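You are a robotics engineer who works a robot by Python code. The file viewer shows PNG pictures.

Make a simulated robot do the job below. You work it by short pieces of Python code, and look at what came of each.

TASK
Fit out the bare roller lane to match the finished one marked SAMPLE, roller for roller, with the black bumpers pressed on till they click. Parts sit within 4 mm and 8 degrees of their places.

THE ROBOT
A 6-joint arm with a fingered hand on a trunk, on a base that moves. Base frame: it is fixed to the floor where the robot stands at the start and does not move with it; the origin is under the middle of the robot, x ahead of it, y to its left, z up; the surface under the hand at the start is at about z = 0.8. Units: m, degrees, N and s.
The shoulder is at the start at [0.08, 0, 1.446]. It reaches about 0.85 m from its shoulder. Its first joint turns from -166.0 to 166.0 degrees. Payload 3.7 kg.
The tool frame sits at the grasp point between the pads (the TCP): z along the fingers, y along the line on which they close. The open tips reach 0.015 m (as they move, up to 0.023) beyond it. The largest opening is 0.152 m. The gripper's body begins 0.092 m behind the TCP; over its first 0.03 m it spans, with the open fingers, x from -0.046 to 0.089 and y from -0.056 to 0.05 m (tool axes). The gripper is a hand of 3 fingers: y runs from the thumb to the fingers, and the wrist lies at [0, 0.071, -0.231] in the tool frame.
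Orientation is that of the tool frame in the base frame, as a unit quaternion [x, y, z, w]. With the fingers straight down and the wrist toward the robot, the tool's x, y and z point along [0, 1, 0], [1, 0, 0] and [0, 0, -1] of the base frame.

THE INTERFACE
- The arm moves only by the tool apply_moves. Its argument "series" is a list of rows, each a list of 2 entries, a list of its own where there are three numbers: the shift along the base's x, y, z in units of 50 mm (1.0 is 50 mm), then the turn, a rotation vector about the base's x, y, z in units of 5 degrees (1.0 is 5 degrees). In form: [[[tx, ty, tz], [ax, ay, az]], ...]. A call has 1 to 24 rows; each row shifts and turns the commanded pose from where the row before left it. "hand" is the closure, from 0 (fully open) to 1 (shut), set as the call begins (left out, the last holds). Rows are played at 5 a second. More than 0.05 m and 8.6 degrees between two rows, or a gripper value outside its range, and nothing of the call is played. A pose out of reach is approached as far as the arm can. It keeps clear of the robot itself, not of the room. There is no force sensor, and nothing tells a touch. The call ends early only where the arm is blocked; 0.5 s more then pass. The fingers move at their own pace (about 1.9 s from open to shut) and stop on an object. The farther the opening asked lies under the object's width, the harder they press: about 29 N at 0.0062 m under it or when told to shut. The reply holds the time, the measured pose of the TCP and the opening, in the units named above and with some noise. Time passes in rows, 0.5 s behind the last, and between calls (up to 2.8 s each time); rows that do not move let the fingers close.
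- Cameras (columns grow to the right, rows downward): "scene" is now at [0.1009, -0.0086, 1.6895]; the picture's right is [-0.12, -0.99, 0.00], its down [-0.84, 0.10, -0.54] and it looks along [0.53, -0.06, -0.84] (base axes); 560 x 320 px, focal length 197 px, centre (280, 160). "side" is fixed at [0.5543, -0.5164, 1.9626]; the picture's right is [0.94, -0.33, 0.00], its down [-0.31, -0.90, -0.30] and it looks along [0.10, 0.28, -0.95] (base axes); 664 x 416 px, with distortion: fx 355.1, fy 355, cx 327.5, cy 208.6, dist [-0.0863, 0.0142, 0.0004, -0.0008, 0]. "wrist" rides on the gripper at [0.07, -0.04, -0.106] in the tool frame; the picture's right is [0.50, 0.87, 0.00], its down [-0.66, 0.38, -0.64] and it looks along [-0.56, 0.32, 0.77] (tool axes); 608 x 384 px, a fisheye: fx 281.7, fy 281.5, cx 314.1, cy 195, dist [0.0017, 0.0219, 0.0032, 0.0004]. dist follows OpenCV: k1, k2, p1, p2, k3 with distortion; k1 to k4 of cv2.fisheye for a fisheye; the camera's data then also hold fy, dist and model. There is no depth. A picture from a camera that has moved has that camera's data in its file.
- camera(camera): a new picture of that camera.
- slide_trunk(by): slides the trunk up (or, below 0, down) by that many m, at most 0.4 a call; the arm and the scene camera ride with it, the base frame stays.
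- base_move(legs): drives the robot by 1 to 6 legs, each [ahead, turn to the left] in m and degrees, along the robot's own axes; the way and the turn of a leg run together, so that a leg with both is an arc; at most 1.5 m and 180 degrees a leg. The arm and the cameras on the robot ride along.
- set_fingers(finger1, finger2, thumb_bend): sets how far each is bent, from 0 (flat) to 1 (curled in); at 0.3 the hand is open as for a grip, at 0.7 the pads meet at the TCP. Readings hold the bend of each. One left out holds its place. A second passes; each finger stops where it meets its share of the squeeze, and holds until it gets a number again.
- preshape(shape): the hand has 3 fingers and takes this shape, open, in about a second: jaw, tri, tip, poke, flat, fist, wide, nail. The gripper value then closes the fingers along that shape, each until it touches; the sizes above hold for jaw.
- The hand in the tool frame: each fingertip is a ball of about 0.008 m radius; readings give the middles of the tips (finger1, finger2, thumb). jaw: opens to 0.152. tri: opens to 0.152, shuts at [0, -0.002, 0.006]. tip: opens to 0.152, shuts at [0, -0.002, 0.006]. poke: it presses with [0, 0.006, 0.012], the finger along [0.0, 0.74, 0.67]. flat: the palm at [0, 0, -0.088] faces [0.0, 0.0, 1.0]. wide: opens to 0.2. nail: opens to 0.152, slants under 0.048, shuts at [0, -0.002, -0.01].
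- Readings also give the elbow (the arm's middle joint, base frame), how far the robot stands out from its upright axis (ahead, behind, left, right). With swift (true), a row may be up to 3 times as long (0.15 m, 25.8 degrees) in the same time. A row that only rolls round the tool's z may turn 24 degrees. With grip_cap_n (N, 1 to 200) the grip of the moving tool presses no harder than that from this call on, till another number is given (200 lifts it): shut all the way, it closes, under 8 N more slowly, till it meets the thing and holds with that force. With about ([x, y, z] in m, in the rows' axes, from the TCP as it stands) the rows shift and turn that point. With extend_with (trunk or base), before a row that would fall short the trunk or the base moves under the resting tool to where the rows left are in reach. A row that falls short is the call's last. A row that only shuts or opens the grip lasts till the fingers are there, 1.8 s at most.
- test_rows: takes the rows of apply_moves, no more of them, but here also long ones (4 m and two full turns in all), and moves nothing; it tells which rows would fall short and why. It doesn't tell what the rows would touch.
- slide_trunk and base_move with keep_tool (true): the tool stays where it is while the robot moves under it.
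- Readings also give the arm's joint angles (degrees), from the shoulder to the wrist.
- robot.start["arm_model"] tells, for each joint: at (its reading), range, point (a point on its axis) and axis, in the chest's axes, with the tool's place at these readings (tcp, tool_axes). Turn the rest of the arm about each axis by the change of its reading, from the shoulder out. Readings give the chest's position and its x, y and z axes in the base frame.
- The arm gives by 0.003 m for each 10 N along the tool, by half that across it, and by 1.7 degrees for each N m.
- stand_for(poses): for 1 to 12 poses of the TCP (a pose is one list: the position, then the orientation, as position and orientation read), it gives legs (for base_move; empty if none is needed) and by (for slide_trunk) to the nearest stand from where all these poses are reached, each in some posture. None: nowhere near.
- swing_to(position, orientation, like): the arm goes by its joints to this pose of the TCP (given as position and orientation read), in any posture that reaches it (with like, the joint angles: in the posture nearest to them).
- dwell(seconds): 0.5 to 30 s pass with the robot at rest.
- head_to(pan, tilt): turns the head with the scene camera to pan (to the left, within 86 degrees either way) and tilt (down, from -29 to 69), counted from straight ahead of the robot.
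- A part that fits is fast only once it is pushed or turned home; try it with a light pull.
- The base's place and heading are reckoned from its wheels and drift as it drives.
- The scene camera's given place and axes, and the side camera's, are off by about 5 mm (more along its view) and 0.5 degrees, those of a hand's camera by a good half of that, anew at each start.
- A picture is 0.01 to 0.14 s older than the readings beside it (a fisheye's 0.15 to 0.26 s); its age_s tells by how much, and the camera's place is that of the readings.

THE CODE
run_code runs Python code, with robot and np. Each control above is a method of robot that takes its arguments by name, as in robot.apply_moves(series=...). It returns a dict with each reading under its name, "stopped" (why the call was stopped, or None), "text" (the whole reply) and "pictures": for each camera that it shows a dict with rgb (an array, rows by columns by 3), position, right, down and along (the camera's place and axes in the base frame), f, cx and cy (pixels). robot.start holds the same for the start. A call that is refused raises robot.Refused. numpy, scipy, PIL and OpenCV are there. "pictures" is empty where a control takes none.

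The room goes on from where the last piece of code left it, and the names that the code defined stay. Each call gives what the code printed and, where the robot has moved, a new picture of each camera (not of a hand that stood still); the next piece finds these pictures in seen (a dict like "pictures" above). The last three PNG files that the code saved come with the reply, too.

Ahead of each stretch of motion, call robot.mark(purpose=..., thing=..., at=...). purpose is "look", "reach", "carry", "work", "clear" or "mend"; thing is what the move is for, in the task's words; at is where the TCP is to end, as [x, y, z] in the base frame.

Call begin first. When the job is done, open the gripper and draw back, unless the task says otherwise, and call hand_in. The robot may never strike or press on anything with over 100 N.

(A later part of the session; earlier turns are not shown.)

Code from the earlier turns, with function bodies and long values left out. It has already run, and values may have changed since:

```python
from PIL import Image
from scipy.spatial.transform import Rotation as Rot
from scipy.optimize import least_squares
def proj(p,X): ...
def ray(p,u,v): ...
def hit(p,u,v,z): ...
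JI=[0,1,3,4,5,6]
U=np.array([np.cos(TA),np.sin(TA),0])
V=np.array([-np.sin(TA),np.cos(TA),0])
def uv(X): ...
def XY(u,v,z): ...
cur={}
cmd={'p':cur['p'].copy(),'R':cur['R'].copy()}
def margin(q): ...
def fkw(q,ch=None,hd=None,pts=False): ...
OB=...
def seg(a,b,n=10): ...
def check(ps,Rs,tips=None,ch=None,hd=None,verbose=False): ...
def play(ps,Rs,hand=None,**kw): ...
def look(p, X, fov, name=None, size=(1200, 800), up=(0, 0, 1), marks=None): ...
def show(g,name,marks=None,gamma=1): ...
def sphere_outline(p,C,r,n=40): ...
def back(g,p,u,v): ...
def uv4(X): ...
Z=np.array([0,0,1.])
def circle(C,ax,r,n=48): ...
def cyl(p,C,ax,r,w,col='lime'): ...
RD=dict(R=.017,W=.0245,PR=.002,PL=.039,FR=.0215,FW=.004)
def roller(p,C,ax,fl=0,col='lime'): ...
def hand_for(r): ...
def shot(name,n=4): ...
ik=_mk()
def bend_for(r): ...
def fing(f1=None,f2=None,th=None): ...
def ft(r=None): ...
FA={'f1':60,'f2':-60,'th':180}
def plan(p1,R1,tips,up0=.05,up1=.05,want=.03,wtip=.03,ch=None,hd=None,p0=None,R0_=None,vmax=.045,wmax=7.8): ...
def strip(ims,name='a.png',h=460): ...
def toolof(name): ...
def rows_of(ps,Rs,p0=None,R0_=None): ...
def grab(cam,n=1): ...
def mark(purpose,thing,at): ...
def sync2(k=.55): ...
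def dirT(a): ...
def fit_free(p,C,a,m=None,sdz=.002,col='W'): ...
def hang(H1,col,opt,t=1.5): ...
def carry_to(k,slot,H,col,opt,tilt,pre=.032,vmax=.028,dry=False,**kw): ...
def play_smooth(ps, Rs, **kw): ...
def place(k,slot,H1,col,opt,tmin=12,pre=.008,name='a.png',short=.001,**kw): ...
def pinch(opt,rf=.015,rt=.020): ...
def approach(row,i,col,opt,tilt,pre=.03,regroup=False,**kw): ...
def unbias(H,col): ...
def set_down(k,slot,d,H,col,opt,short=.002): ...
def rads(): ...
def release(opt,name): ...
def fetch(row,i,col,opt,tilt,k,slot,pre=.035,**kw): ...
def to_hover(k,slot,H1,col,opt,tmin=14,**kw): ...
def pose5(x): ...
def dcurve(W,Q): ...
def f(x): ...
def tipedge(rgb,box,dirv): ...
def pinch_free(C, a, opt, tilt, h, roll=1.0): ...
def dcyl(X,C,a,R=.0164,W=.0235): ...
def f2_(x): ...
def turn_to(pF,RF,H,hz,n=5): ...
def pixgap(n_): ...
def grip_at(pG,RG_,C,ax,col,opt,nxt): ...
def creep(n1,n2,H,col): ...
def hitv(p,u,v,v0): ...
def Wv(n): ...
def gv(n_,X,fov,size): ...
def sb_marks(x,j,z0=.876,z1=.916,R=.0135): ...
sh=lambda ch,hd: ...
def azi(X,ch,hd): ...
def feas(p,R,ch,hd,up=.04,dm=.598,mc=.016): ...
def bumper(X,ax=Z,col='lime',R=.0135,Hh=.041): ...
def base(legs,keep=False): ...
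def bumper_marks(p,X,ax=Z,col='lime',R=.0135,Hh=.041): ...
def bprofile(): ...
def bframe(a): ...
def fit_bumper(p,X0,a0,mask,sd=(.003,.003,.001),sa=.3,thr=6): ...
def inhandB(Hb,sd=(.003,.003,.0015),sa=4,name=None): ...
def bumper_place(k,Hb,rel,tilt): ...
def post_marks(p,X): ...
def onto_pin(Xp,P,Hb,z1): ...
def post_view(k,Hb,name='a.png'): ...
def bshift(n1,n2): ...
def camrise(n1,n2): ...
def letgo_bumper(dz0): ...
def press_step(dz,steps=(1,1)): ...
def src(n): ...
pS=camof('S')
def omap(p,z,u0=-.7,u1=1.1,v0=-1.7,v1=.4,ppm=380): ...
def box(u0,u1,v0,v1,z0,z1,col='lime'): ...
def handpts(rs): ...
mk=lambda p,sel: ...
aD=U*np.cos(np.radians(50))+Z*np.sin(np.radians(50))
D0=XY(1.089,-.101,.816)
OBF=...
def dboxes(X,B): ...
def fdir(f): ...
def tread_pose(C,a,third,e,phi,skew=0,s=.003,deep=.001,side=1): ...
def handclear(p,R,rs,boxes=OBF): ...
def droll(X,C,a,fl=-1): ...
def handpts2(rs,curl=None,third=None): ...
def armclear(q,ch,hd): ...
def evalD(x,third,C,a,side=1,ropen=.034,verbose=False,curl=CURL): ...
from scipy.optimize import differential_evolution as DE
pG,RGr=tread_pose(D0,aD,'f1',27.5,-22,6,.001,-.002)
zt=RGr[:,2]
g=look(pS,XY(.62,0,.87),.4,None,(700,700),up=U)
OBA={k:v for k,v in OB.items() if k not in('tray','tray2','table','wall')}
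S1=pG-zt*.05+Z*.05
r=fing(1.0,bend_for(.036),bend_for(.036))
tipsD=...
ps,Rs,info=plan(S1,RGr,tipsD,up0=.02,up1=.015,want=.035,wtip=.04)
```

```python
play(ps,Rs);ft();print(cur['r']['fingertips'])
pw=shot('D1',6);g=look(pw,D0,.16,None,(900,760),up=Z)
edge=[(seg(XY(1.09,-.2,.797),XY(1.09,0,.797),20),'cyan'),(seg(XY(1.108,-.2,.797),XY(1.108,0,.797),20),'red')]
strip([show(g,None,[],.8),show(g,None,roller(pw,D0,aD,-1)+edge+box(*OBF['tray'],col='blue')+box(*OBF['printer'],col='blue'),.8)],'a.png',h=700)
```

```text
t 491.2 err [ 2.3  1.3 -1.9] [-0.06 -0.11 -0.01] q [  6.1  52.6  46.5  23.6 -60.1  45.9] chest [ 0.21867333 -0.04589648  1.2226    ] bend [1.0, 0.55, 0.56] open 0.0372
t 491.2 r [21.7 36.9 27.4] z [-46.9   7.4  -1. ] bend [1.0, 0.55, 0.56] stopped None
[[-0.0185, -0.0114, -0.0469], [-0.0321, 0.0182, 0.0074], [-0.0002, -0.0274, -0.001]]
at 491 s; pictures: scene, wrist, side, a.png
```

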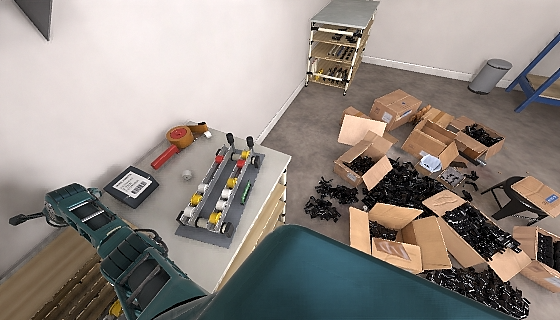

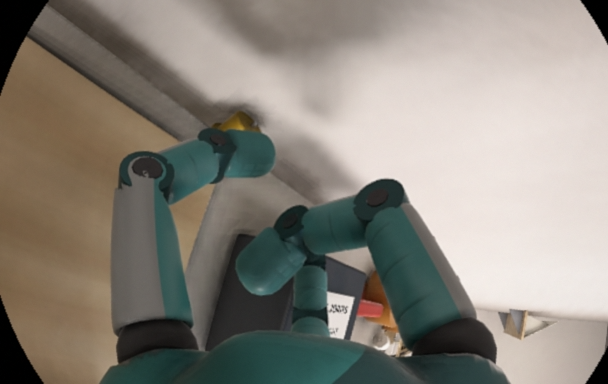

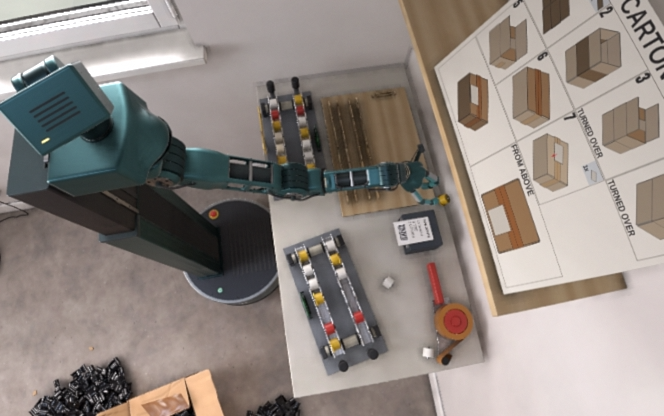

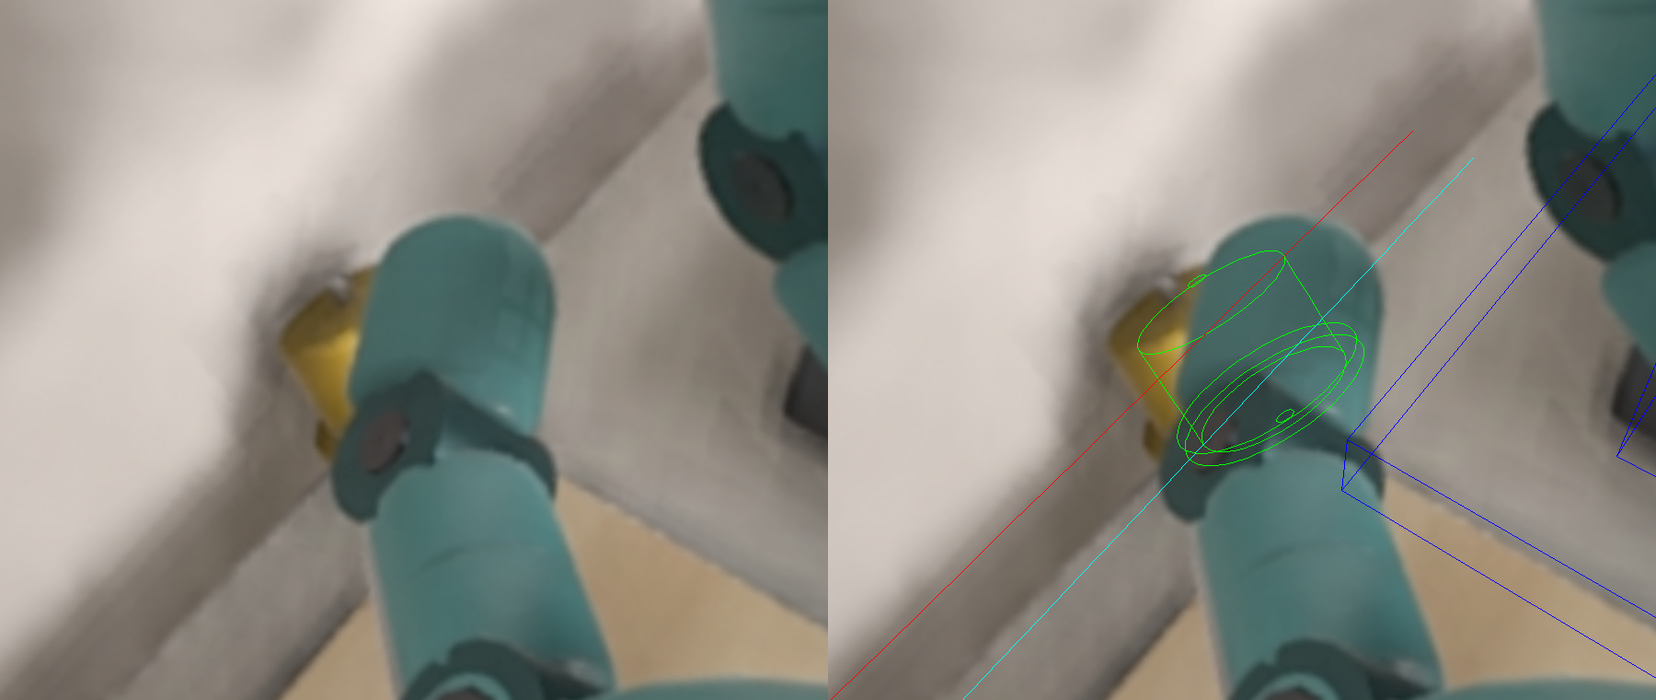

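```python
pS2=dict(pS);pS2['rgb']=grab('side',8)['rgb']
dI=np.abs(pS2['rgb'].astype(float)*pS['rgb'].mean()/pS2['rgb'].mean()-pS['rgb']).max(-1)
a_=Image.fromarray(np.clip(dI*3,0,255).astype(np.uint8)[130:400,260:520]).convert('RGB');b_=Image.fromarray(pS2['rgb'][130:400,260:520]);strip([a_,b_],'b.png',h=810)
mark('look','yellow roller at the wall',cmd['p'])
r=fing(None,None,bend_for(.058));print(r['fingertips'])
pw=shot('D2',6);g=look(pw,D0,.16,None,(900,760),up=Z)
strip([show(g,None,[],.8),show(g,None,roller(pw,D0,aD,-1)+edge+box(*OBF['tray'],col='blue')+box(*OBF['printer'],col='blue'),.8)],'a.png',h=700)
```

```text
t 492.3 r [21.7 36.9 48.1] z [-46.9   7.4   1.3] bend [1.0, 0.55, 0.39] stopped None
[[-0.0185, -0.0114, -0.0469], [-0.0321, 0.0182, 0.0074], [-0.0003, -0.0481, 0.0013]]
at 492 s; pictures: scene, wrist, side, b.png, a.png
```

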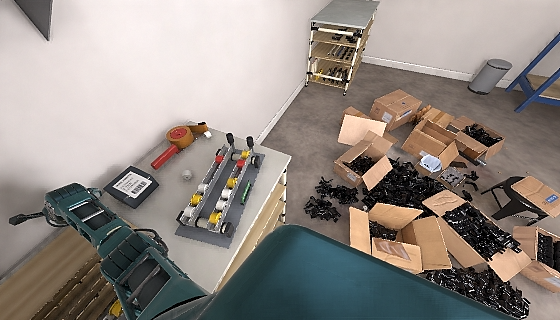

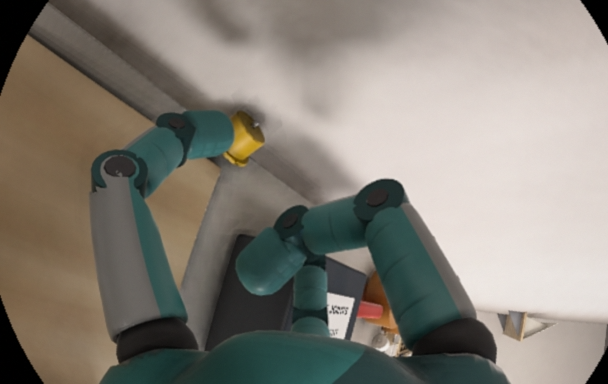

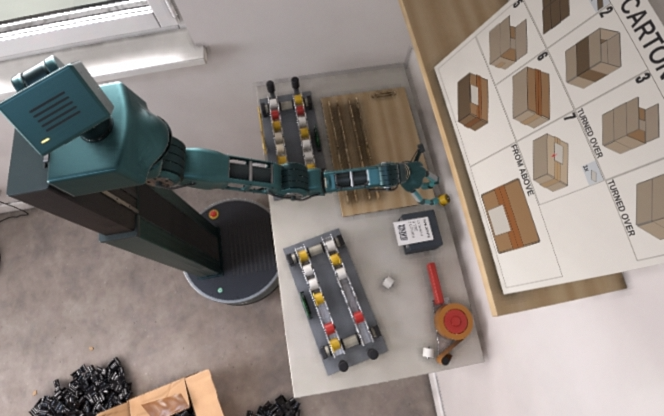

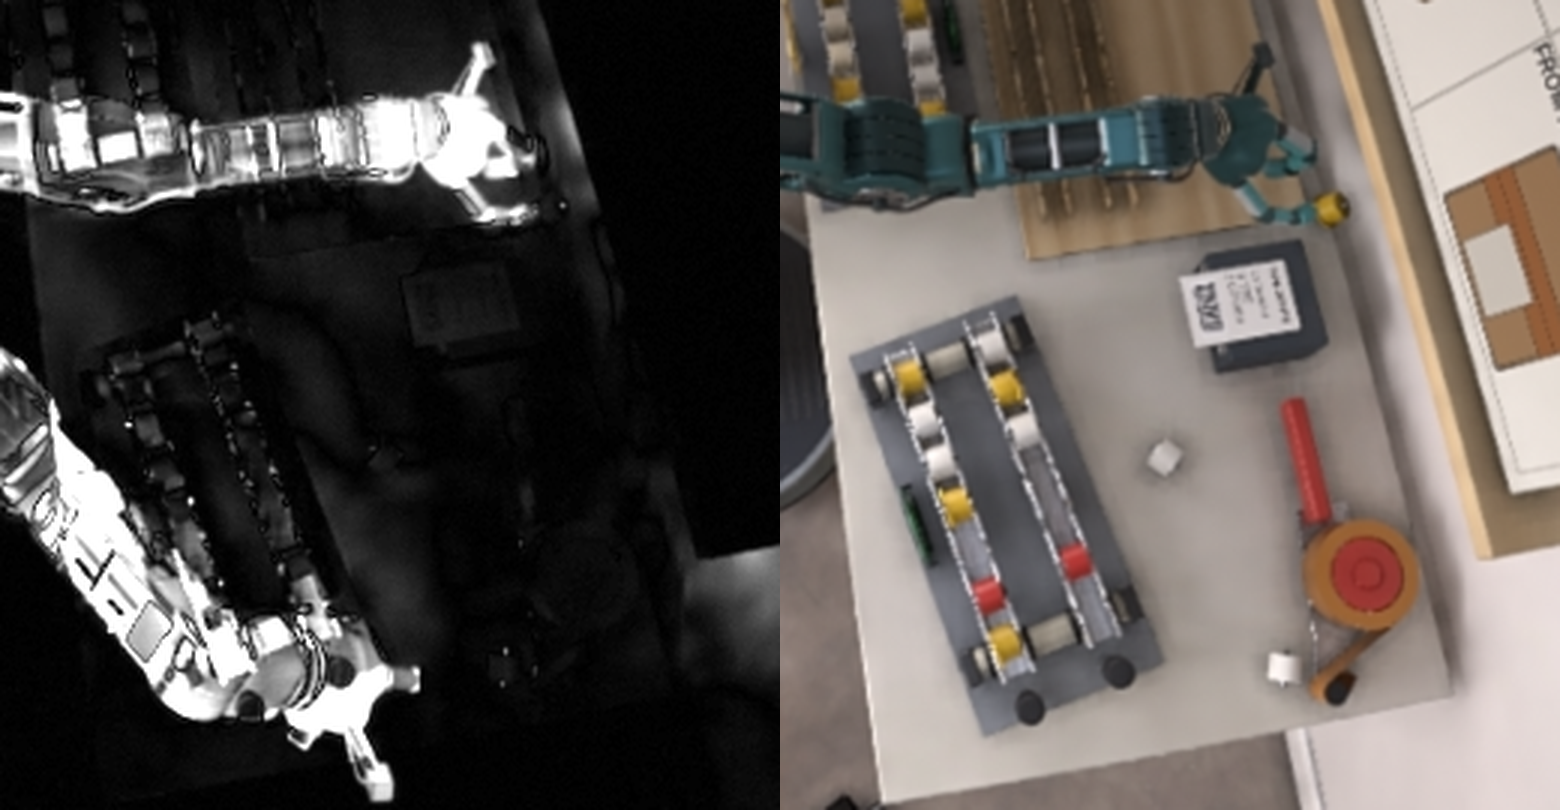

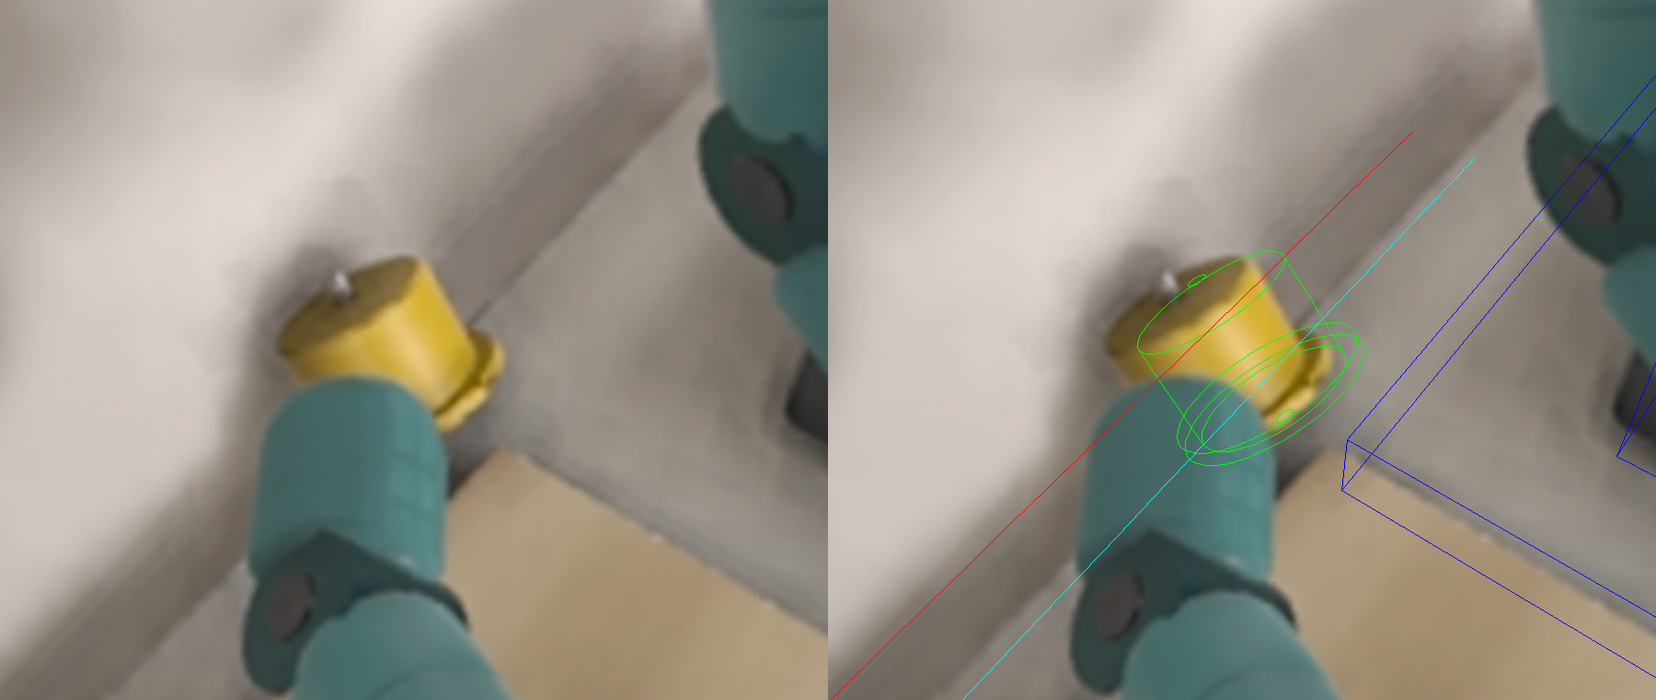

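```python
H_=lambda x,y,z:uv4(hit(pw,*back(g,pw,x,y),z))
print('tray corner',H_(505,447,.807),'tray right edge',H_(820,632,.807),'tray back edge',H_(368,597,.807),H_(228,755,.807))
print('table edge',H_(700,78,.797),H_(500,303,.797),H_(330,482,.797),H_(75,757,.797))
Image.fromarray(pw['rgb']).resize((1520,960),Image.BICUBIC).save('b.png')
g=look(pw,D0+U*.002+V*.002,.075,None,(900,800),up=Z);show(g,'a.png',[],.8)
```

```text
tray corner [ 1.0763 -0.1004  0.807 ] tray right edge [ 1.0146 -0.0998  0.807 ] tray back edge [ 1.0765 -0.0618  0.807 ] [ 1.0761 -0.0283  0.807 ]
table edge [ 1.1084 -0.2319  0.797 ] [ 1.1032 -0.1376  0.797 ] [ 1.1017 -0.081   0.797 ] [ 1.0993 -0.0163  0.797 ]
at 492 s; pictures: b.png, a.png
```

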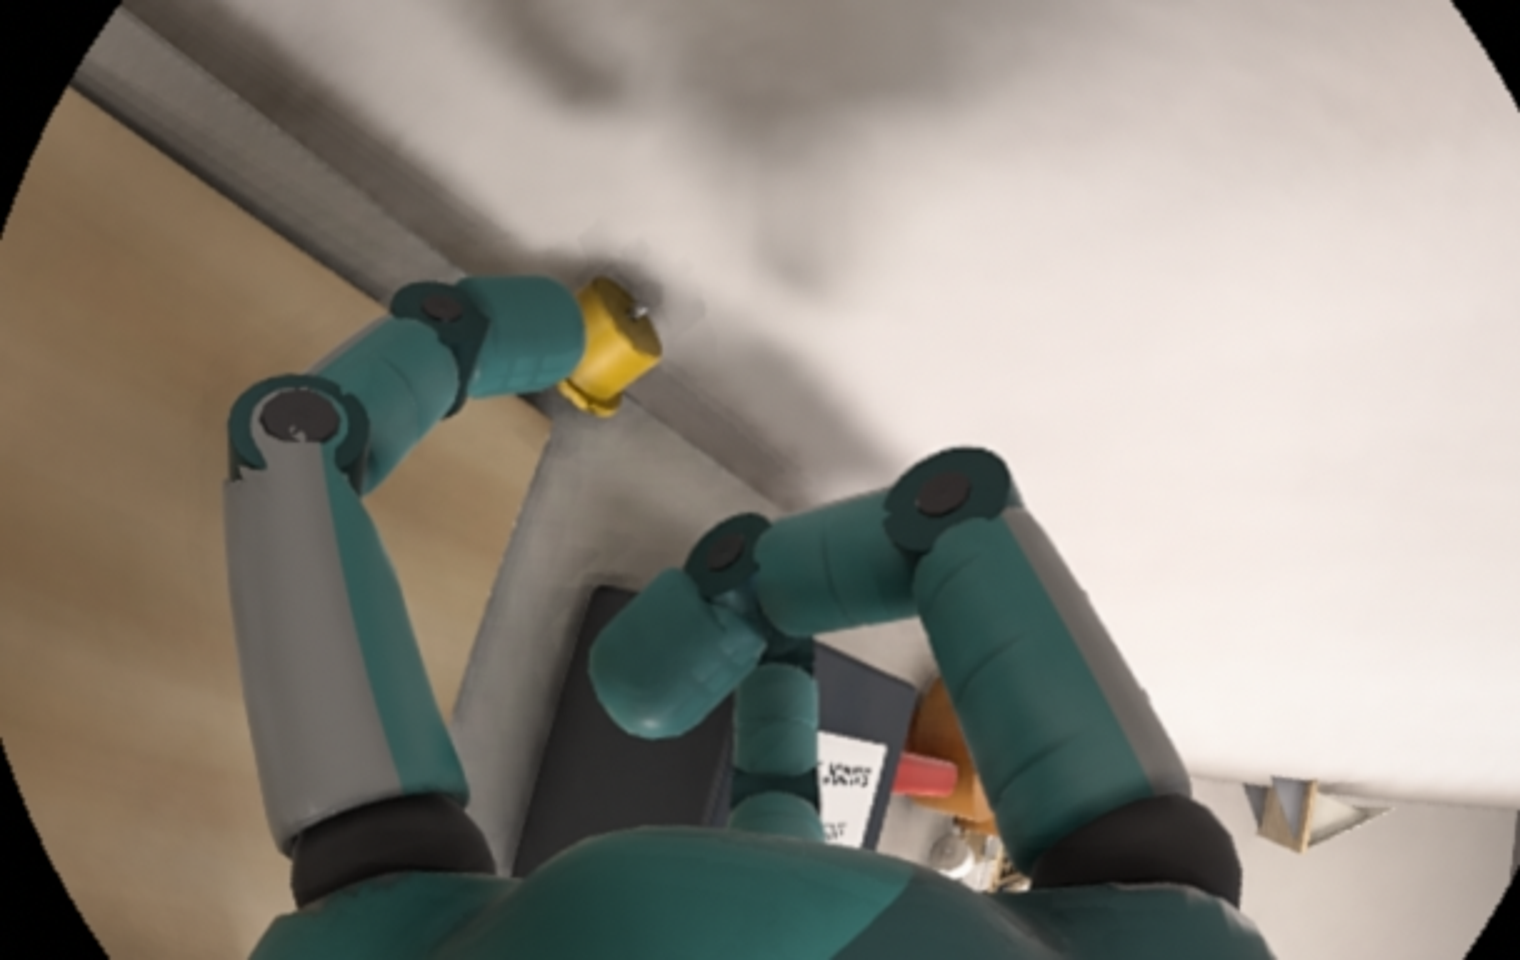

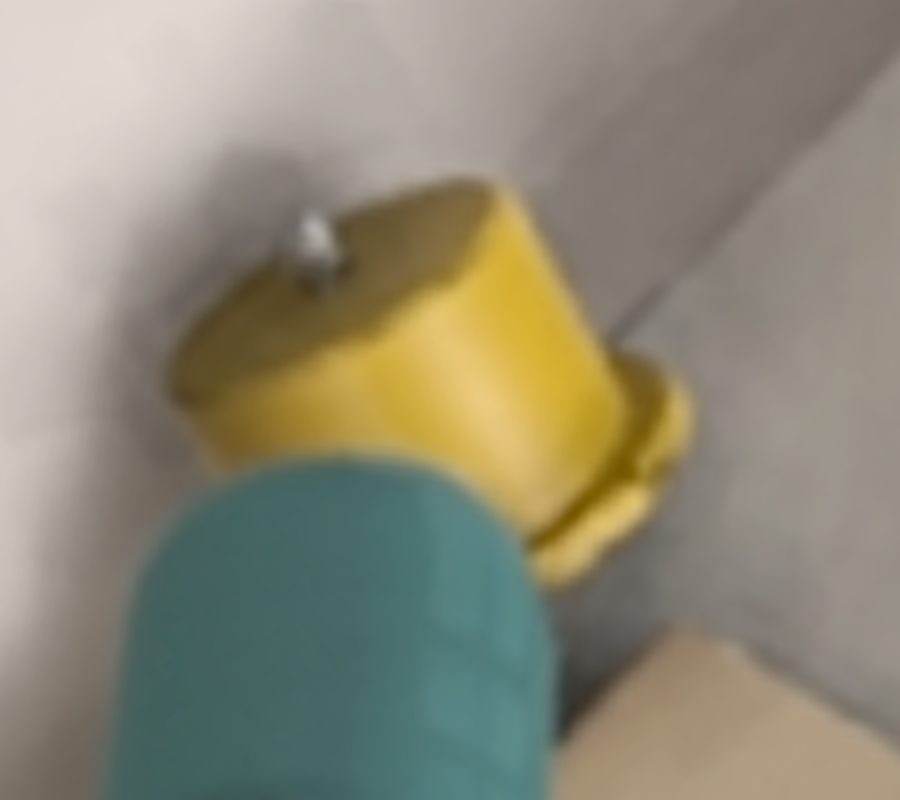

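```python
def fitD(obs,C0,a0,extra=None,sdC=.01):
    # obs: (view, kind, x, y); kinds: circles (axial offset, radius), 'side', or ('pt', axial offset)
    e1=np.cross(a0,Z);e1/=np.linalg.norm(e1);e2=np.cross(e1,a0)
    def pose(x): a=a0+e1*x[3]+e2*x[4];return C0+x[:3],a/np.linalg.norm(a)
    def dl(w,q):
        A_,B_=w[:-1],w[1:];t=np.clip(((q-A_)*(B_-A_)).sum(1)/((B_-A_)**2).sum(1),0,1);return np.linalg.norm(A_+(B_-A_)*t[:,None]-q,axis=1).min()
    def f(x):
        C,a=pose(x);o=[]
        for g,k,px,py in obs:
            q=np.array([px,py],float);s=np.linalg.norm(C-g['position'])/g['f']/.0003
            if k=='side': o.append(min(dl(proj(g,l),q) for l,_ in cyl(g,C,a,RD['R'],RD['W'])[2:])*s)
            elif k[0]=='pt': o+=list((proj(g,C+a*k[1])-q)*s*.7)
            else: o.append(dl(proj(g,circle(C+a*k[0],a,k[1],120)),q)*s)
        return np.r_[o,x[:3]/sdC,[] if extra is None else extra(C,a)]
    r=least_squares(f,np.zeros(5),x_scale=[1e-3]*3+[.02]*2,diff_step=None);C,a=pose(r.x)
    print('C',uv4(C),'axis el %.1f az %.1f'%(np.degrees(np.arcsin(a[2])),np.degrees(np.arctan2(a@V,a@U))),'res',np.round(r.fun,1));return C,a
top=(.01175,.0164);fi=(-.00875,.02035);fo=(-.01175,.02035);tb=(-.00875,.0164)
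gD2=g
obs2=[(g,top,172,378),(g,top,492,186),(g,top,380,328),(g,top,380,198),(g,top,225,303),(g,top,270,378),(g,top,450,268),(g,top,450,178),(g,('pt',.0155),311,230),(g,('pt',.01175),325,268),(g,'side',560,278),(g,'side',605,350),(g,'side',200,440),(g,fo,694,420),(g,fo,562,585),(g,fo,640,518),(g,fi,660,368),(g,tb,590,478)]
D1,a1=fitD(obs2,D0,aD)
def contacts(C,a):
    dn=Z-a*a[2];dn/=np.linalg.norm(dn);w=U-a*(a@U);w/=np.linalg.norm(w)
    wall=(C+a*.01175+w*.0164)@U;F=C-a*.01175;t=(F[2]-.797)/dn[2];print('wall u %.4f; flange face meets table level at u %.4f, %.1f mm from the axle'%(wall,(F-dn*t)@U,t*1e3))
contacts(D1,a1)
show(g,'a.png',roller(pw,D1,a1,-1),.8)
gS=look(pS2,D1,.12,None,(600,600),up=U);show(gS,'b.png',roller(pS2,D1,a1,-1)+[(sphere_outline(pS2,x,.008),'cyan') for x in toolof('D1')[0]+np.array([[-0.0321, 0.0182, 0.0074],[-0.0002,-0.0274,-0.001]])@toolof('D1')[1].T],.8)
```

```text
C [ 1.0924 -0.0948  0.8187] axis el 52.2 az -5.5 res [2.6 3.  1.1 1.5 2.2 1.  2.2 0.7 1.3 1.9 2.7 2.2 1.8 0.3 1.  0.8 2.1 0.8
 0.4 0.8 0.4 0.6 0.3]
wall u 1.1126; flange face meets table level at u 1.1011, 20.2 mm from the axle
at 492 s; pictures: a.png, b.png
```

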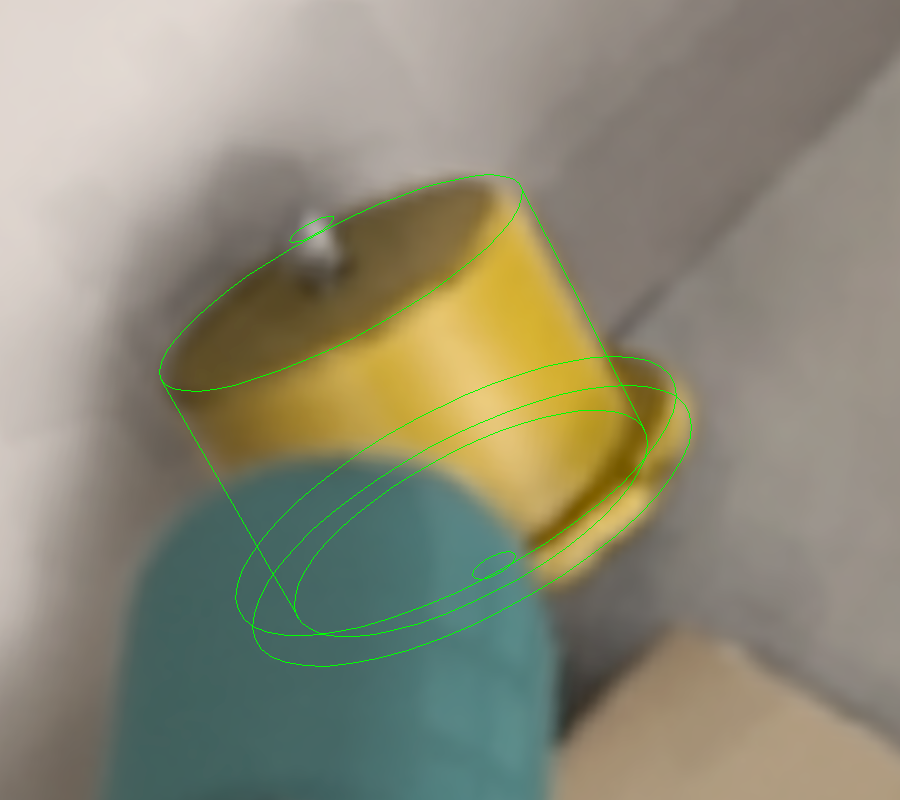

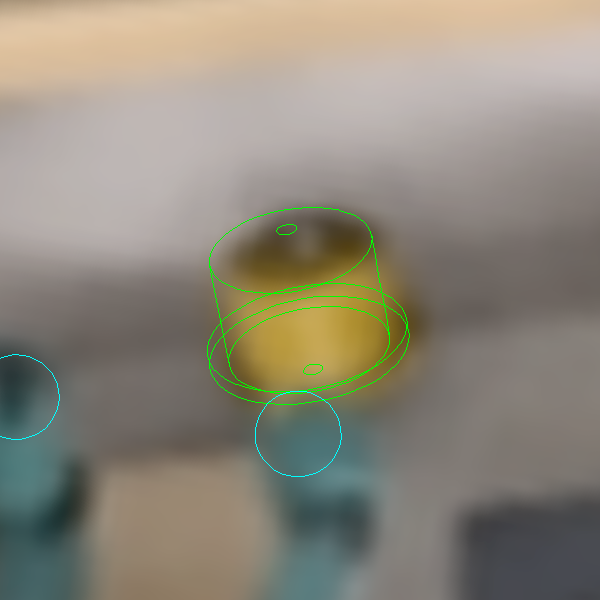

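```python
P_,R_=toolof('D2')
def inplane(f,px,py,off):
    d=fdir(f);n=np.cross(Z,d);o=R_.T@(pw['position']-P_);w=R_.T@ray(pw,px,py);s=np.sign(o@n)*off;X=o+w*(s-o@n)/(w@n);return np.round([X@d*1e3,X[2]*1e3],1)
print('f1 k2',inplane('f1',377.5,197.5,.0095),'k1',inplane('f1',290,219.5,.0095),'tip',inplane('f1',261,270,0))
print('th k2',inplane('th',119.5,166.5,.0095),'k1',inplane('th',177,123,.0095),'tip',inplane('th',212,133,0))
w_=cmd['p']+cmd['R']@np.array([0,.0707,-.2306])-sh(cur['ch'],cur['hd']);w_/=np.linalg.norm(w_)
for dd in(.016,.019,.021,.023,.025,.028):
    p_=cmd['p']+w_*dd;r=robot.test_rows(series=rows_of([p_],[cmd['R']]));print(round(ik(p_,cmd['R'],cur['ch'],cur['hd'])[1],4),r['text'][:200])
```

```text
f1 k2 [ 31.6 -41.3] k1 [ -1.7 -34.3] tip [-21.  -44.9]
th k2 [ 68.5 -49.1] k1 [ 62.8 -16.1] tip [50.3  2.1]
0.5986 every row is in reach
fingertips at the last pose, as now bent (base frame): [[0.991, -0.24, 0.903], [1.018, -0.294, 0.885], [1.046, -0.227, 0.874]]
0.6016 every row is in reach
fingertips at the last pose, as now bent (base frame): [[0.994, -0.241, 0.902], [1.021, -0.295, 0.884], [1.048, -0.227, 0.873]]
0.6036 every row is in reach
fingertips at the last pose, as now bent (base frame): [[0.996, -0.242, 0.902], [1.023, -0.295, 0.884], [1.05, -0.228, 0.872]]
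0.6056 every row is in reach
fingertips at the last pose, as now bent (base frame): [[0.997, -0.242, 0.901], [1.024, -0.296, 0.883], [1.052, -0.228, 0.872]]
0.6076 every row is in reach
fingertips at the last pose, as now bent (base frame): [[0.999, -0.243, 0.901], [1.026, -0.296, 0.883], [1.054, -0.229, 0.871]]
0.6106 every row is in reach
fingertips at the last pose, as now bent (base frame): [[1.002, -0.244, 0.9], [1.029, -0.297, 0.882], [1.057, -0.23, 0.87]]
at 492 s; pictures: scene, wrist, side
```

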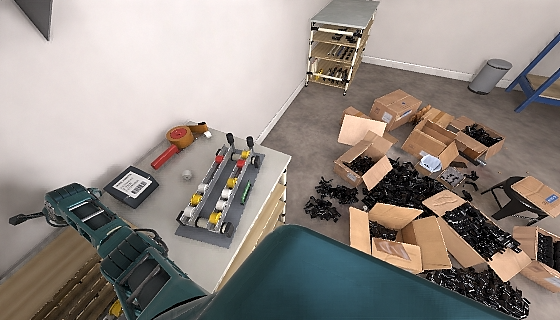

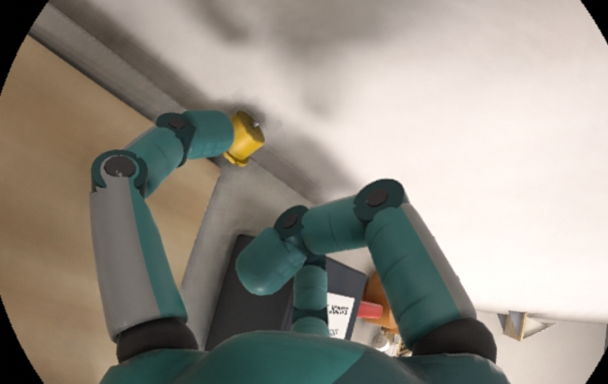

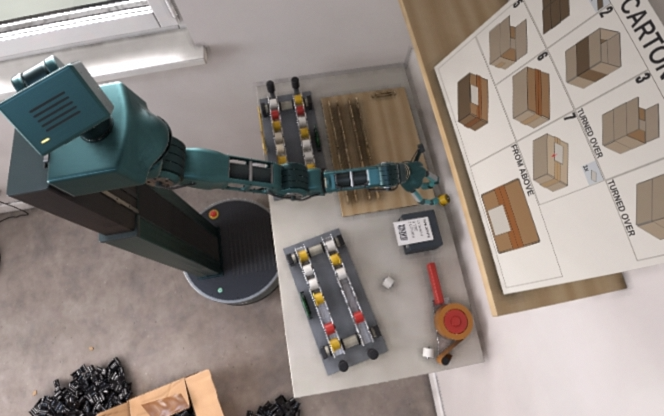

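```python
print('printer bottom back left',uv4(hit(pw,592/2.5,587/2.5,.797)),'bottom left edge',uv4(hit(pw,517/2.5,870/2.5,.797)),'top back right',uv4(hit(pw,918/2.5,686/2.5,.875)),'top back edge',uv4(hit(pw,817/2.5,640/2.5,.875)),'label',uv4(hit(pw,886/2.5,744/2.5,.877)),'top left edge',uv4(hit(pw,702/2.5,820/2.5,.875)),uv4(hit(pw,728/2.5,715/2.5,.875)))
CURL=[(-.021,-.046),(-.002,-.034),(.032,-.041)]
rr_=ray(pw,*proj(pw,D1));D2=D1+rr_*.008;print(uv4(D2));contacts(D2,a1)
OBF.update(table=(.498,1.102,-.63,.5,.7,.797),wall=(1.116,1.3,-2,2,0,3),tray=(.733,1.076,-.1005,.39,.79,.808),printer=(.92,1.031,-.262,-.141,.79,.876))
OBA.update(OBF)
def evalD(x,third,C,a,side=1,ropen=.034,verbose=False,curl=CURL,dmax=.602):
    e,phi,skew,s,deep,cz=x;p_,R_=tread_pose(C,a,third,e,phi,skew,s*1e-3,deep*1e-3,side);ch=np.r_[cur['ch'][:2],cz*1e-2]
    X,rad,tag=handpts2([ropen]*3,curl,third);XW=p_+X@R_.T;D=dboxes(XW,list(OBF.values()))-rad[:,None];k=tag==third
    dr=(droll(XW[k],C,a)-rad[k]).min();q,d=ik(p_,R_,ch,cur['hd'])
    if q is None: return 50+d*1000 if not verbose else print('no ik',d)
    ac,an=armclear(q,ch,cur['hd']);big=np.isin(tag,['palm','wrist','cam'])
    m=min(D[~big].min(),D[big].min()-.003,dr+.002,ac-.002,(dmax-d)*2+.003,(margin(q)-3)*.002)
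    if verbose: print(third,side,np.round(x,1),'m %.1f'%(m*1e3),{n:(round(float(D[:,j].min()*1e3),1),str(tag[D[:,j].argmin()])) for j,n in enumerate(OBF) if D[:,j].min()<.02},'third-roller %.1f'%(dr*1e3),'arm %.3f'%ac,an,'d %.3f'%d,q[JI].round())
    return -m*1e3
for third in FA:
  for side in(1,-1):
    r=DE(evalD,[(10,60),(-50,20),(-8,8),(0,6),(-1,2),(92,112)],args=(third,D2,a1,side),popsize=10,maxiter=30,seed=1,polish=False);evalD(r.x,third,D2,a1,side,verbose=True)
```

```text
printer bottom back left [ 1.0259 -0.1435  0.797 ] bottom left edge [ 0.9219 -0.1467  0.797 ] top back right [ 1.0268 -0.2549  0.875 ] top back edge [ 1.0267 -0.167   0.875 ] label [ 1.0007 -0.2323  0.877 ] top left edge [ 0.9694 -0.1348  0.875 ] [ 0.9983 -0.1334  0.875 ]
[ 1.0957 -0.0989  0.8126]
wall u 1.1159; flange face meets table level at u 1.0967, 10.4 mm from the axle
f1 1 [ 26.7 -20.6   7.5   3.1  -0.9  96.1] m 2.3 {'table': (7.6, 'th'), 'wall': (2.3, 'th'), 'tray': (2.4, 'th'), 'printer': (2.3, 'f2')} third-roller 15.5 arm 0.007 sample d 0.602 [  8.  78.  29.  27. -65.  50.]
f1 -1 [ 33.4 -17.9   4.4   5.3  -0.2 100.2] m -17.3 {'table': (-5.1, 'f1'), 'wall': (-0.6, 'f2'), 'tray': (-16.1, 'f1'), 'printer': (-14.3, 'cam')} third-roller 8.4 arm -0.013 sample2 d 0.607 [ -3.  74.  15. -82. -54. -49.]
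f2 1 [28.   4.  -8.   5.8 -0.5 98.9] m -15.2 {'table': (-8.9, 'cam'), 'wall': (7.9, 'th'), 'tray': (-11.9, 'cam'), 'printer': (-14.4, 'th'), 'label': (9.2, 'palm')} third-roller 15.0 arm 0.031 sample d 0.607 [  4.  81.  17. -35. -59. -42.]
f2 -1 [ 49.4 -16.6   3.9   3.7  -1.   97.3] m 1.3 {'table': (12.3, 'f2'), 'wall': (1.4, 'th'), 'tray': (1.3, 'f2'), 'printer': (10.8, 'f1')} third-roller 13.5 arm 0.018 sample d 0.603 [  9.  77.  27.  40. -49.  99.]
th 1 [ 4.290e+01 -1.820e+01 -4.800e+00  5.900e+00 -1.000e-01  1.041e+02] m 2.9 {'table': (5.6, 'f2'), 'wall': (4.8, 'th'), 'tray': (2.9, 'f2'), 'printer': (3.2, 'f1')} third-roller 14.0 arm 0.006 sample d 0.602 [   4.   68.   29.  -34.  -12. -156.]
th -1 [22.1  2.4  1.9  5.6 -1.  95.4] m -16.5 {'table': (-16.5, 'th'), 'wall': (8.4, 'f1'), 'tray': (-16.4, 'th'), 'printer': (-13.3, 'f2'), 'label': (11.5, 'wrist')} third-roller 6.2 arm 0.025 sample d 0.607 [ 10.  84.  15.  11. -72.  -9.]
at 492 s; pictures: none, as the robot has not moved
```

```python
mark('mend','yellow roller at the wall',pG)
r=fing(.93,None,bend_for(.040));print(r['fingertips'],r['text'][:400])
```

```text
t 493.2 r [20.8 36.9 30.2] z [-34.4   7.4  -1.7] bend [0.93, 0.55, 0.54] stopped None
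[[-0.0182, -0.0101, -0.0344], [-0.0321, 0.0182, 0.0074], [0.0003, -0.0302, -0.0017]] time: 493.2
position: [1.0241, -0.2601, 0.9047]
orientation: [0.854, 0.045, 0.425, 0.298]
opening: 0.0266
shape: fingers
bend: [0.93, 0.55, 0.54]
fingertips: [[-0.0182, -0.0101, -0.0344], [-0.0321, 0.0182, 0.0074], [0.0003, -0.0302, -0.0017]]
joint angles: [6.1, 52.7, 0.0, 46.5, 23.7, -60.2, 46.0]
elbow: [0.582, -0.1357, 1.0428]
trunk travel left (down, up): [-0.582, 0.258]
robot x, y, heading: [0
at 493 s; pictures: scene, wrist, side
```

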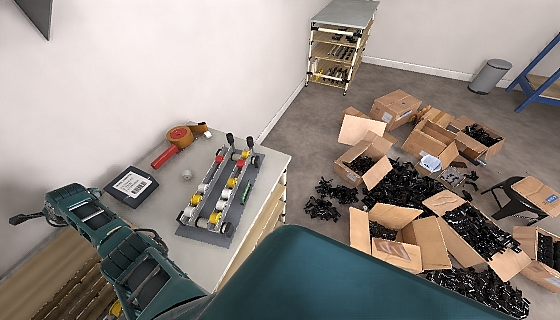

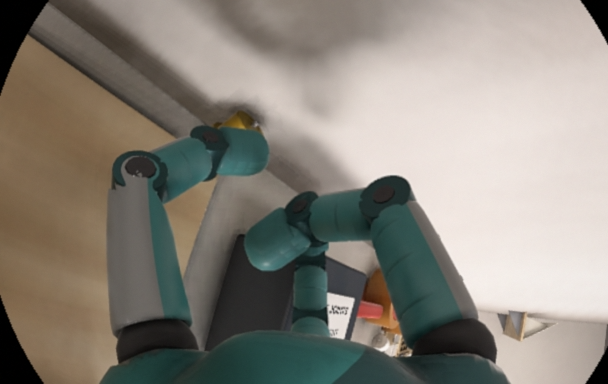

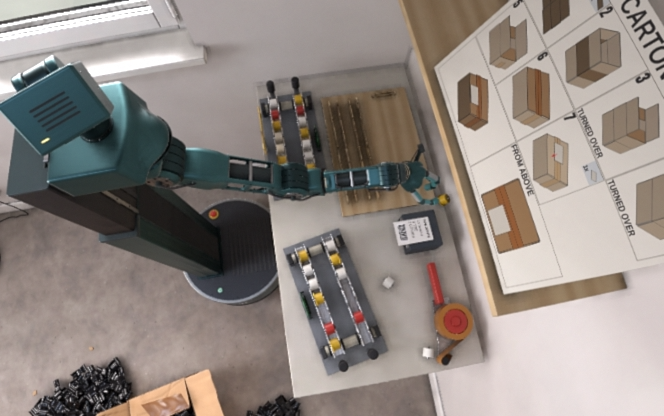

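```python
CURL=[(-.021,-.034),(.004,-.026),(.036,-.041)]
for cz in(96,98,100,102):
    r=DE(evalD,[(15,40),(-35,-5),(-7,7),(0,5),(-.5,2),(cz,cz+.01)],args=('f1',D2,a1,1,.034,False,CURL,.603),popsize=10,maxiter=25,seed=1,polish=False);evalD(r.x,'f1',D2,a1,1,verbose=True,curl=CURL,dmax=.603)
    if cz==98: xD=r.x
pG,RGr=tread_pose(D2,a1,'f1',*xD[:3],xD[3]*1e-3,xD[4]*1e-3);zt=RGr[:,2];print(uv4(pG))
def rep(P,R,czs,rs=(.036,)*3):
    print(uv(P),{k:(float(v[0]),v[1]) for k,v in handclear(P,R,rs).items() if v[0]<30})
    for cz in czs:
        ch=np.r_[cur['ch'][:2],cz];q,d=ik(P,R,ch,cur['hd']);print('  ',cz,round(d,3),None if q is None else (q[JI].round(),armclear(q,ch,cur['hd'])))
rep(cmd['p'],cmd['R'],(1.16,1.13,1.1))
for bk,upz in((.04,.04),(.035,.05),(.03,.04),(.03,.025)): rep(pG-zt*bk+Z*upz,RGr,(1.2226,1.16,1.13,1.05,.98))
```

```text
f1 1 [ 26.9 -20.8   6.9   3.2  -0.4  96. ] m 2.0 {'table': (7.2, 'th'), 'wall': (2.0, 'th'), 'tray': (2.0, 'th'), 'printer': (2.1, 'f2')} third-roller 8.5 arm 0.010 sample d 0.603 [  8.  79.  26.  27. -64.  49.]
f1 1 [ 26.9 -20.8   6.9   3.2  -0.5  98. ] m 2.0 {'table': (7.2, 'th'), 'wall': (2.1, 'th'), 'tray': (2.0, 'th'), 'printer': (2.1, 'f2')} third-roller 8.6 arm 0.019 sample d 0.603 [  8.  77.  26.  27. -63.  48.]
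f1 1 [ 26.5 -20.6   6.9   3.3  -0.5 100. ] m 1.9 {'table': (7.4, 'th'), 'wall': (2.0, 'th'), 'tray': (2.0, 'th'), 'printer': (1.9, 'f2')} third-roller 8.6 arm 0.025 sample d 0.603 [  8.  75.  27.  28. -61.  47.]
f1 1 [ 26.  -20.6   7.    3.6  -0.5 102. ] m 1.8 {'table': (7.6, 'th'), 'wall': (1.8, 'th'), 'tray': (1.9, 'th'), 'printer': (2.0, 'f2')} third-roller 8.7 arm 0.031 sample d 0.604 [  8.  74.  26.  29. -58.  45.]
[ 1.0985 -0.0987  0.8307]
[ 1.049 -0.082  0.906] {'printer': (21.7, 'f2')}
   1.16 0.567 (array([  6.,  55.,  56.,  22., -71.,  51.]), (np.float64(0.054334386843917254), 'sample'))
   1.13 0.562 (array([  6.,  57.,  58.,  21., -75.,  53.]), (np.float64(0.0366231813466094), 'sample'))
   1.1 0.559 (array([  6.,  59.,  60.,  21., -79.,  54.]), (np.float64(0.022037262828387277), 'sample'))
[ 1.065 -0.086  0.889] {'wall': (22.1, 'f1'), 'printer': (12.1, 'f2')}
   1.2226 0.601 (array([  7.,  58.,  30.,  32., -48.,  39.]), (np.float64(0.11195302336157473), 'ssign'))
   1.16 0.584 (array([  7.,  57.,  46.,  27., -61.,  48.]), (np.float64(0.06676635105686193), 'sample2'))
   1.13 0.578 (array([  7.,  58.,  50.,  26., -66.,  51.]), (np.float64(0.045711911322922114), 'sample'))
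   1.05 0.569 (array([  7.,  64.,  55.,  24., -76.,  56.]), (np.float64(0.008767480867228644), 'sample'))
   0.98 0.57 (array([  7.,  71.,  54.,  24., -82.,  58.]), (np.float64(-0.004473920341223445), 'sample'))
[ 1.069 -0.088  0.897] {'wall': (17.9, 'f1'), 'printer': (11.7, 'f2')}
   1.2226 0.603 (array([  7.,  60.,  27.,  33., -48.,  39.]), (np.float64(0.1200996861670548), 'ssign'))
   1.16 0.586 (array([  7.,  59.,  44.,  27., -61.,  48.]), (np.float64(0.0745783712434443), 'sample2'))
   1.13 0.581 (array([  7.,  60.,  48.,  26., -66.,  51.]), (np.float64(0.05401020507529665), 'sample'))
   1.05 0.573 (array([  7.,  66.,  52.,  24., -75.,  55.]), (np.float64(0.016335438312964398), 'sample'))
   0.98 0.575 (array([  7.,  73.,  51.,  24., -81.,  58.]), (np.float64(0.001522063956472794), 'sample'))
[ 1.073 -0.089  0.884] {'wall': (13.8, 'f1'), 'printer': (9.4, 'f2')}
   1.2226 0.611 None
   1.16 0.593 (array([  7.,  60.,  38.,  28., -57.,  46.]), (np.float64(0.08100702086919703), 'ssign'))
   1.13 0.587 (array([  7.,  61.,  43.,  27., -62.,  49.]), (np.float64(0.05830717124318062), 'sample'))
   1.05 0.578 (array([  7.,  66.,  50.,  25., -73.,  54.]), (np.float64(0.016840676266779625), 'sample'))
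   0.98 0.579 (array([  7.,  73.,  49.,  24., -79.,  57.]), (np.float64(0.0008184348683019788), 'sample'))
[ 1.073 -0.089  0.869] {'wall': (13.8, 'f1'), 'printer': (9.4, 'f2')}
   1.2226 0.616 None
   1.16 0.597 (array([  7.,  60.,  35.,  30., -54.,  44.]), (np.float64(0.08137546073993496), 'ssign'))
   1.13 0.59 (array([  7.,  60.,  41.,  28., -60.,  47.]), (np.float64(0.05604613944133549), 'sample'))
   1.05 0.579 (array([  7.,  65.,  49.,  25., -71.,  53.]), (np.float64(0.011789418710401206), 'sample'))
   0.98 0.578 (array([  7.,  71.,  50.,  24., -78.,  56.]), (np.float64(-0.0038119789861173203), 'sample'))
at 493 s; pictures: none, as the robot has not moved
```

```python
pS2['rgb']=grab('side',8)['rgb'];_,_,L_=fkw(cur['q'],pts=True);print([uv(l) for l in L_])
nrm=np.cross(L_[2]-L_[1],Z);nrm/=np.linalg.norm(nrm)
g=look(pS2,L_[2],.45,None,(1000,600),up=-nrm)
mk=[(seg(L_[1],L_[2])+nrm*s,c) for s,c in((.04,'lime'),(-.04,'lime'),(.06,'red'),(-.06,'red'))]+[(seg(L_[2],L_[4])+nrm*s,c) for s,c in((.04,'lime'),(-.04,'lime'))]+[(L_[2],'yellow')]
show(g,'a.png',mk,.7)
```

```text
[array([ 0.303, -0.008,  1.321]), array([ 0.303, -0.008,  1.223]), array([ 0.594, -0.039,  1.044]), array([ 0.682, -0.049,  1.023]), array([ 0.857, -0.067,  1.051]), array([ 0.902, -0.048,  1.002])]
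at 493 s; pictures: a.png
```

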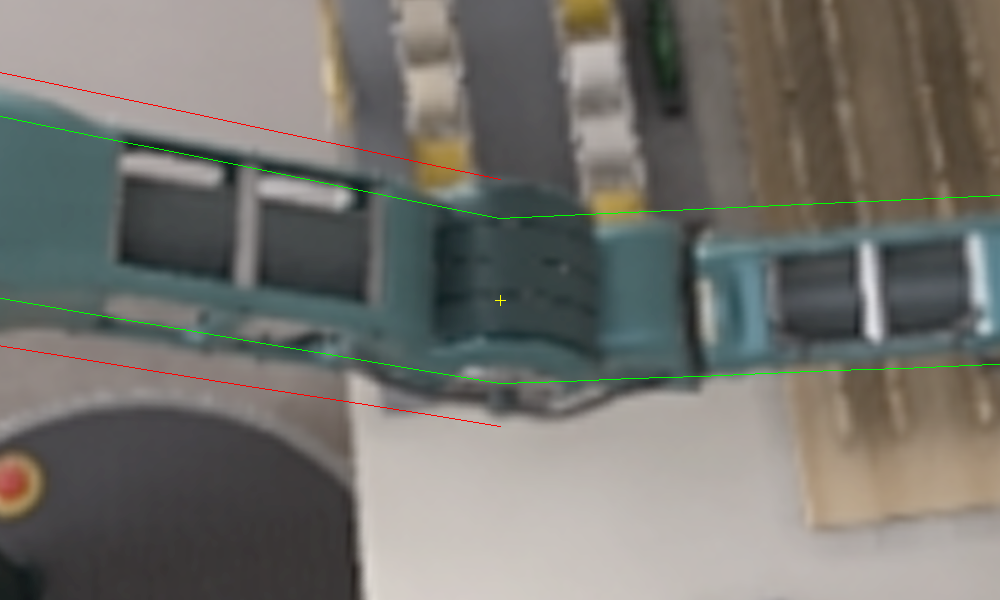

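```python
S2=pG-zt*.042+Z*.042;rep(S2,RGr,(1.2226,1.01))
from scipy.spatial.transform import Slerp
def goto(p1,R1,ss,**kw):
    p0=cmd['p'].copy();return play([p0+(p1-p0)*s for s in ss],list(Slerp([0,1],Rot.from_matrix([cmd['R'],R1]))(ss).as_matrix()),**kw)
goto(S2,RGr,[.15,.5,.85,1],hand=float(hand_for(.036)));ft();print(cur['r']['fingertips'])
```

```text
[ 1.063 -0.085  0.892] {'wall': (23.8, 'f1'), 'printer': (12.8, 'f2')}
   1.2226 0.599 (array([  7.,  57.,  33.,  31., -50.,  41.]), (np.float64(0.1070295154670364), 'ssign'))
   1.01 0.567 (array([  7.,  68.,  56.,  24., -80.,  58.]), (np.float64(-0.0007478604185652063), 'sample'))
t 494.5 err [-0.6  1.  -0.3] [-0.02  0.12 -0.1 ] q [  6.9  56.7  33.2  31.  -49.9  40.9] chest [ 0.21877211 -0.04569587  1.2226    ] bend [0.56, 0.55, 0.5] open 0.0663
t 494.5 r [36.4 36.9 47.9] z [5.9 7.4 5.1] bend [0.56, 0.55, 0.5] stopped None
[[0.0315, 0.0183, 0.0059], [-0.0321, 0.0182, 0.0074], [0.0008, -0.0479, 0.0051]]
at 494 s; pictures: scene, wrist, side
```

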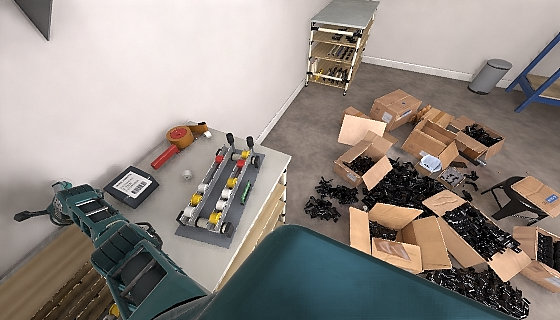

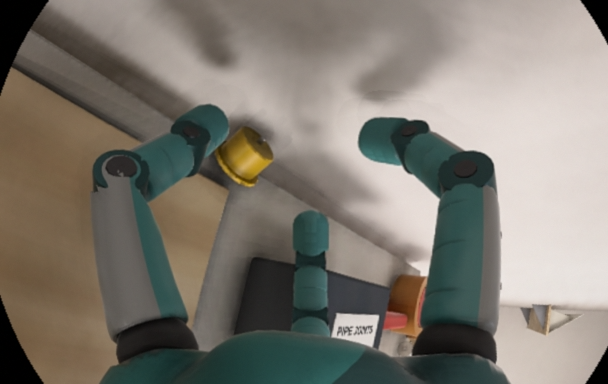

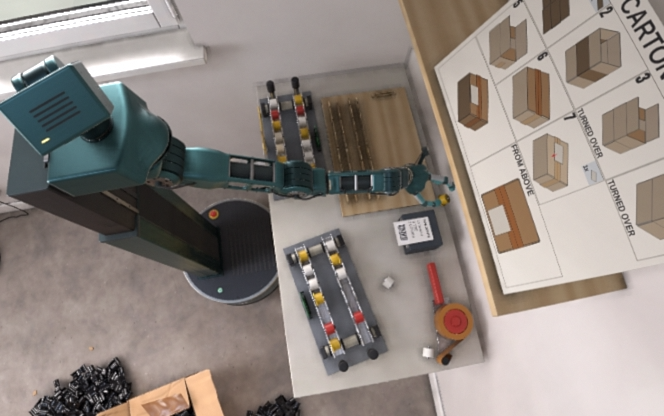

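```python
pw3=shot('D3',6);g=look(pw3,D2,.075,None,(900,800),up=Z);gD3=g
strip([show(g,None,[],.8),show(g,None,roller(pw3,D2,a1,-1),.8)],'a.png',h=800)
g2=look(pw3,D2,.2,None,(900,800),up=Z);show(g2,'b.png',box(*OBF['tray'],col='blue')+box(*OBF['printer'],col='blue')+[(seg(XY(1.102,-.2,.797),XY(1.102,0,.797),20),'cyan')],.8)
```

```text
at 495 s; pictures: a.png, b.png
```

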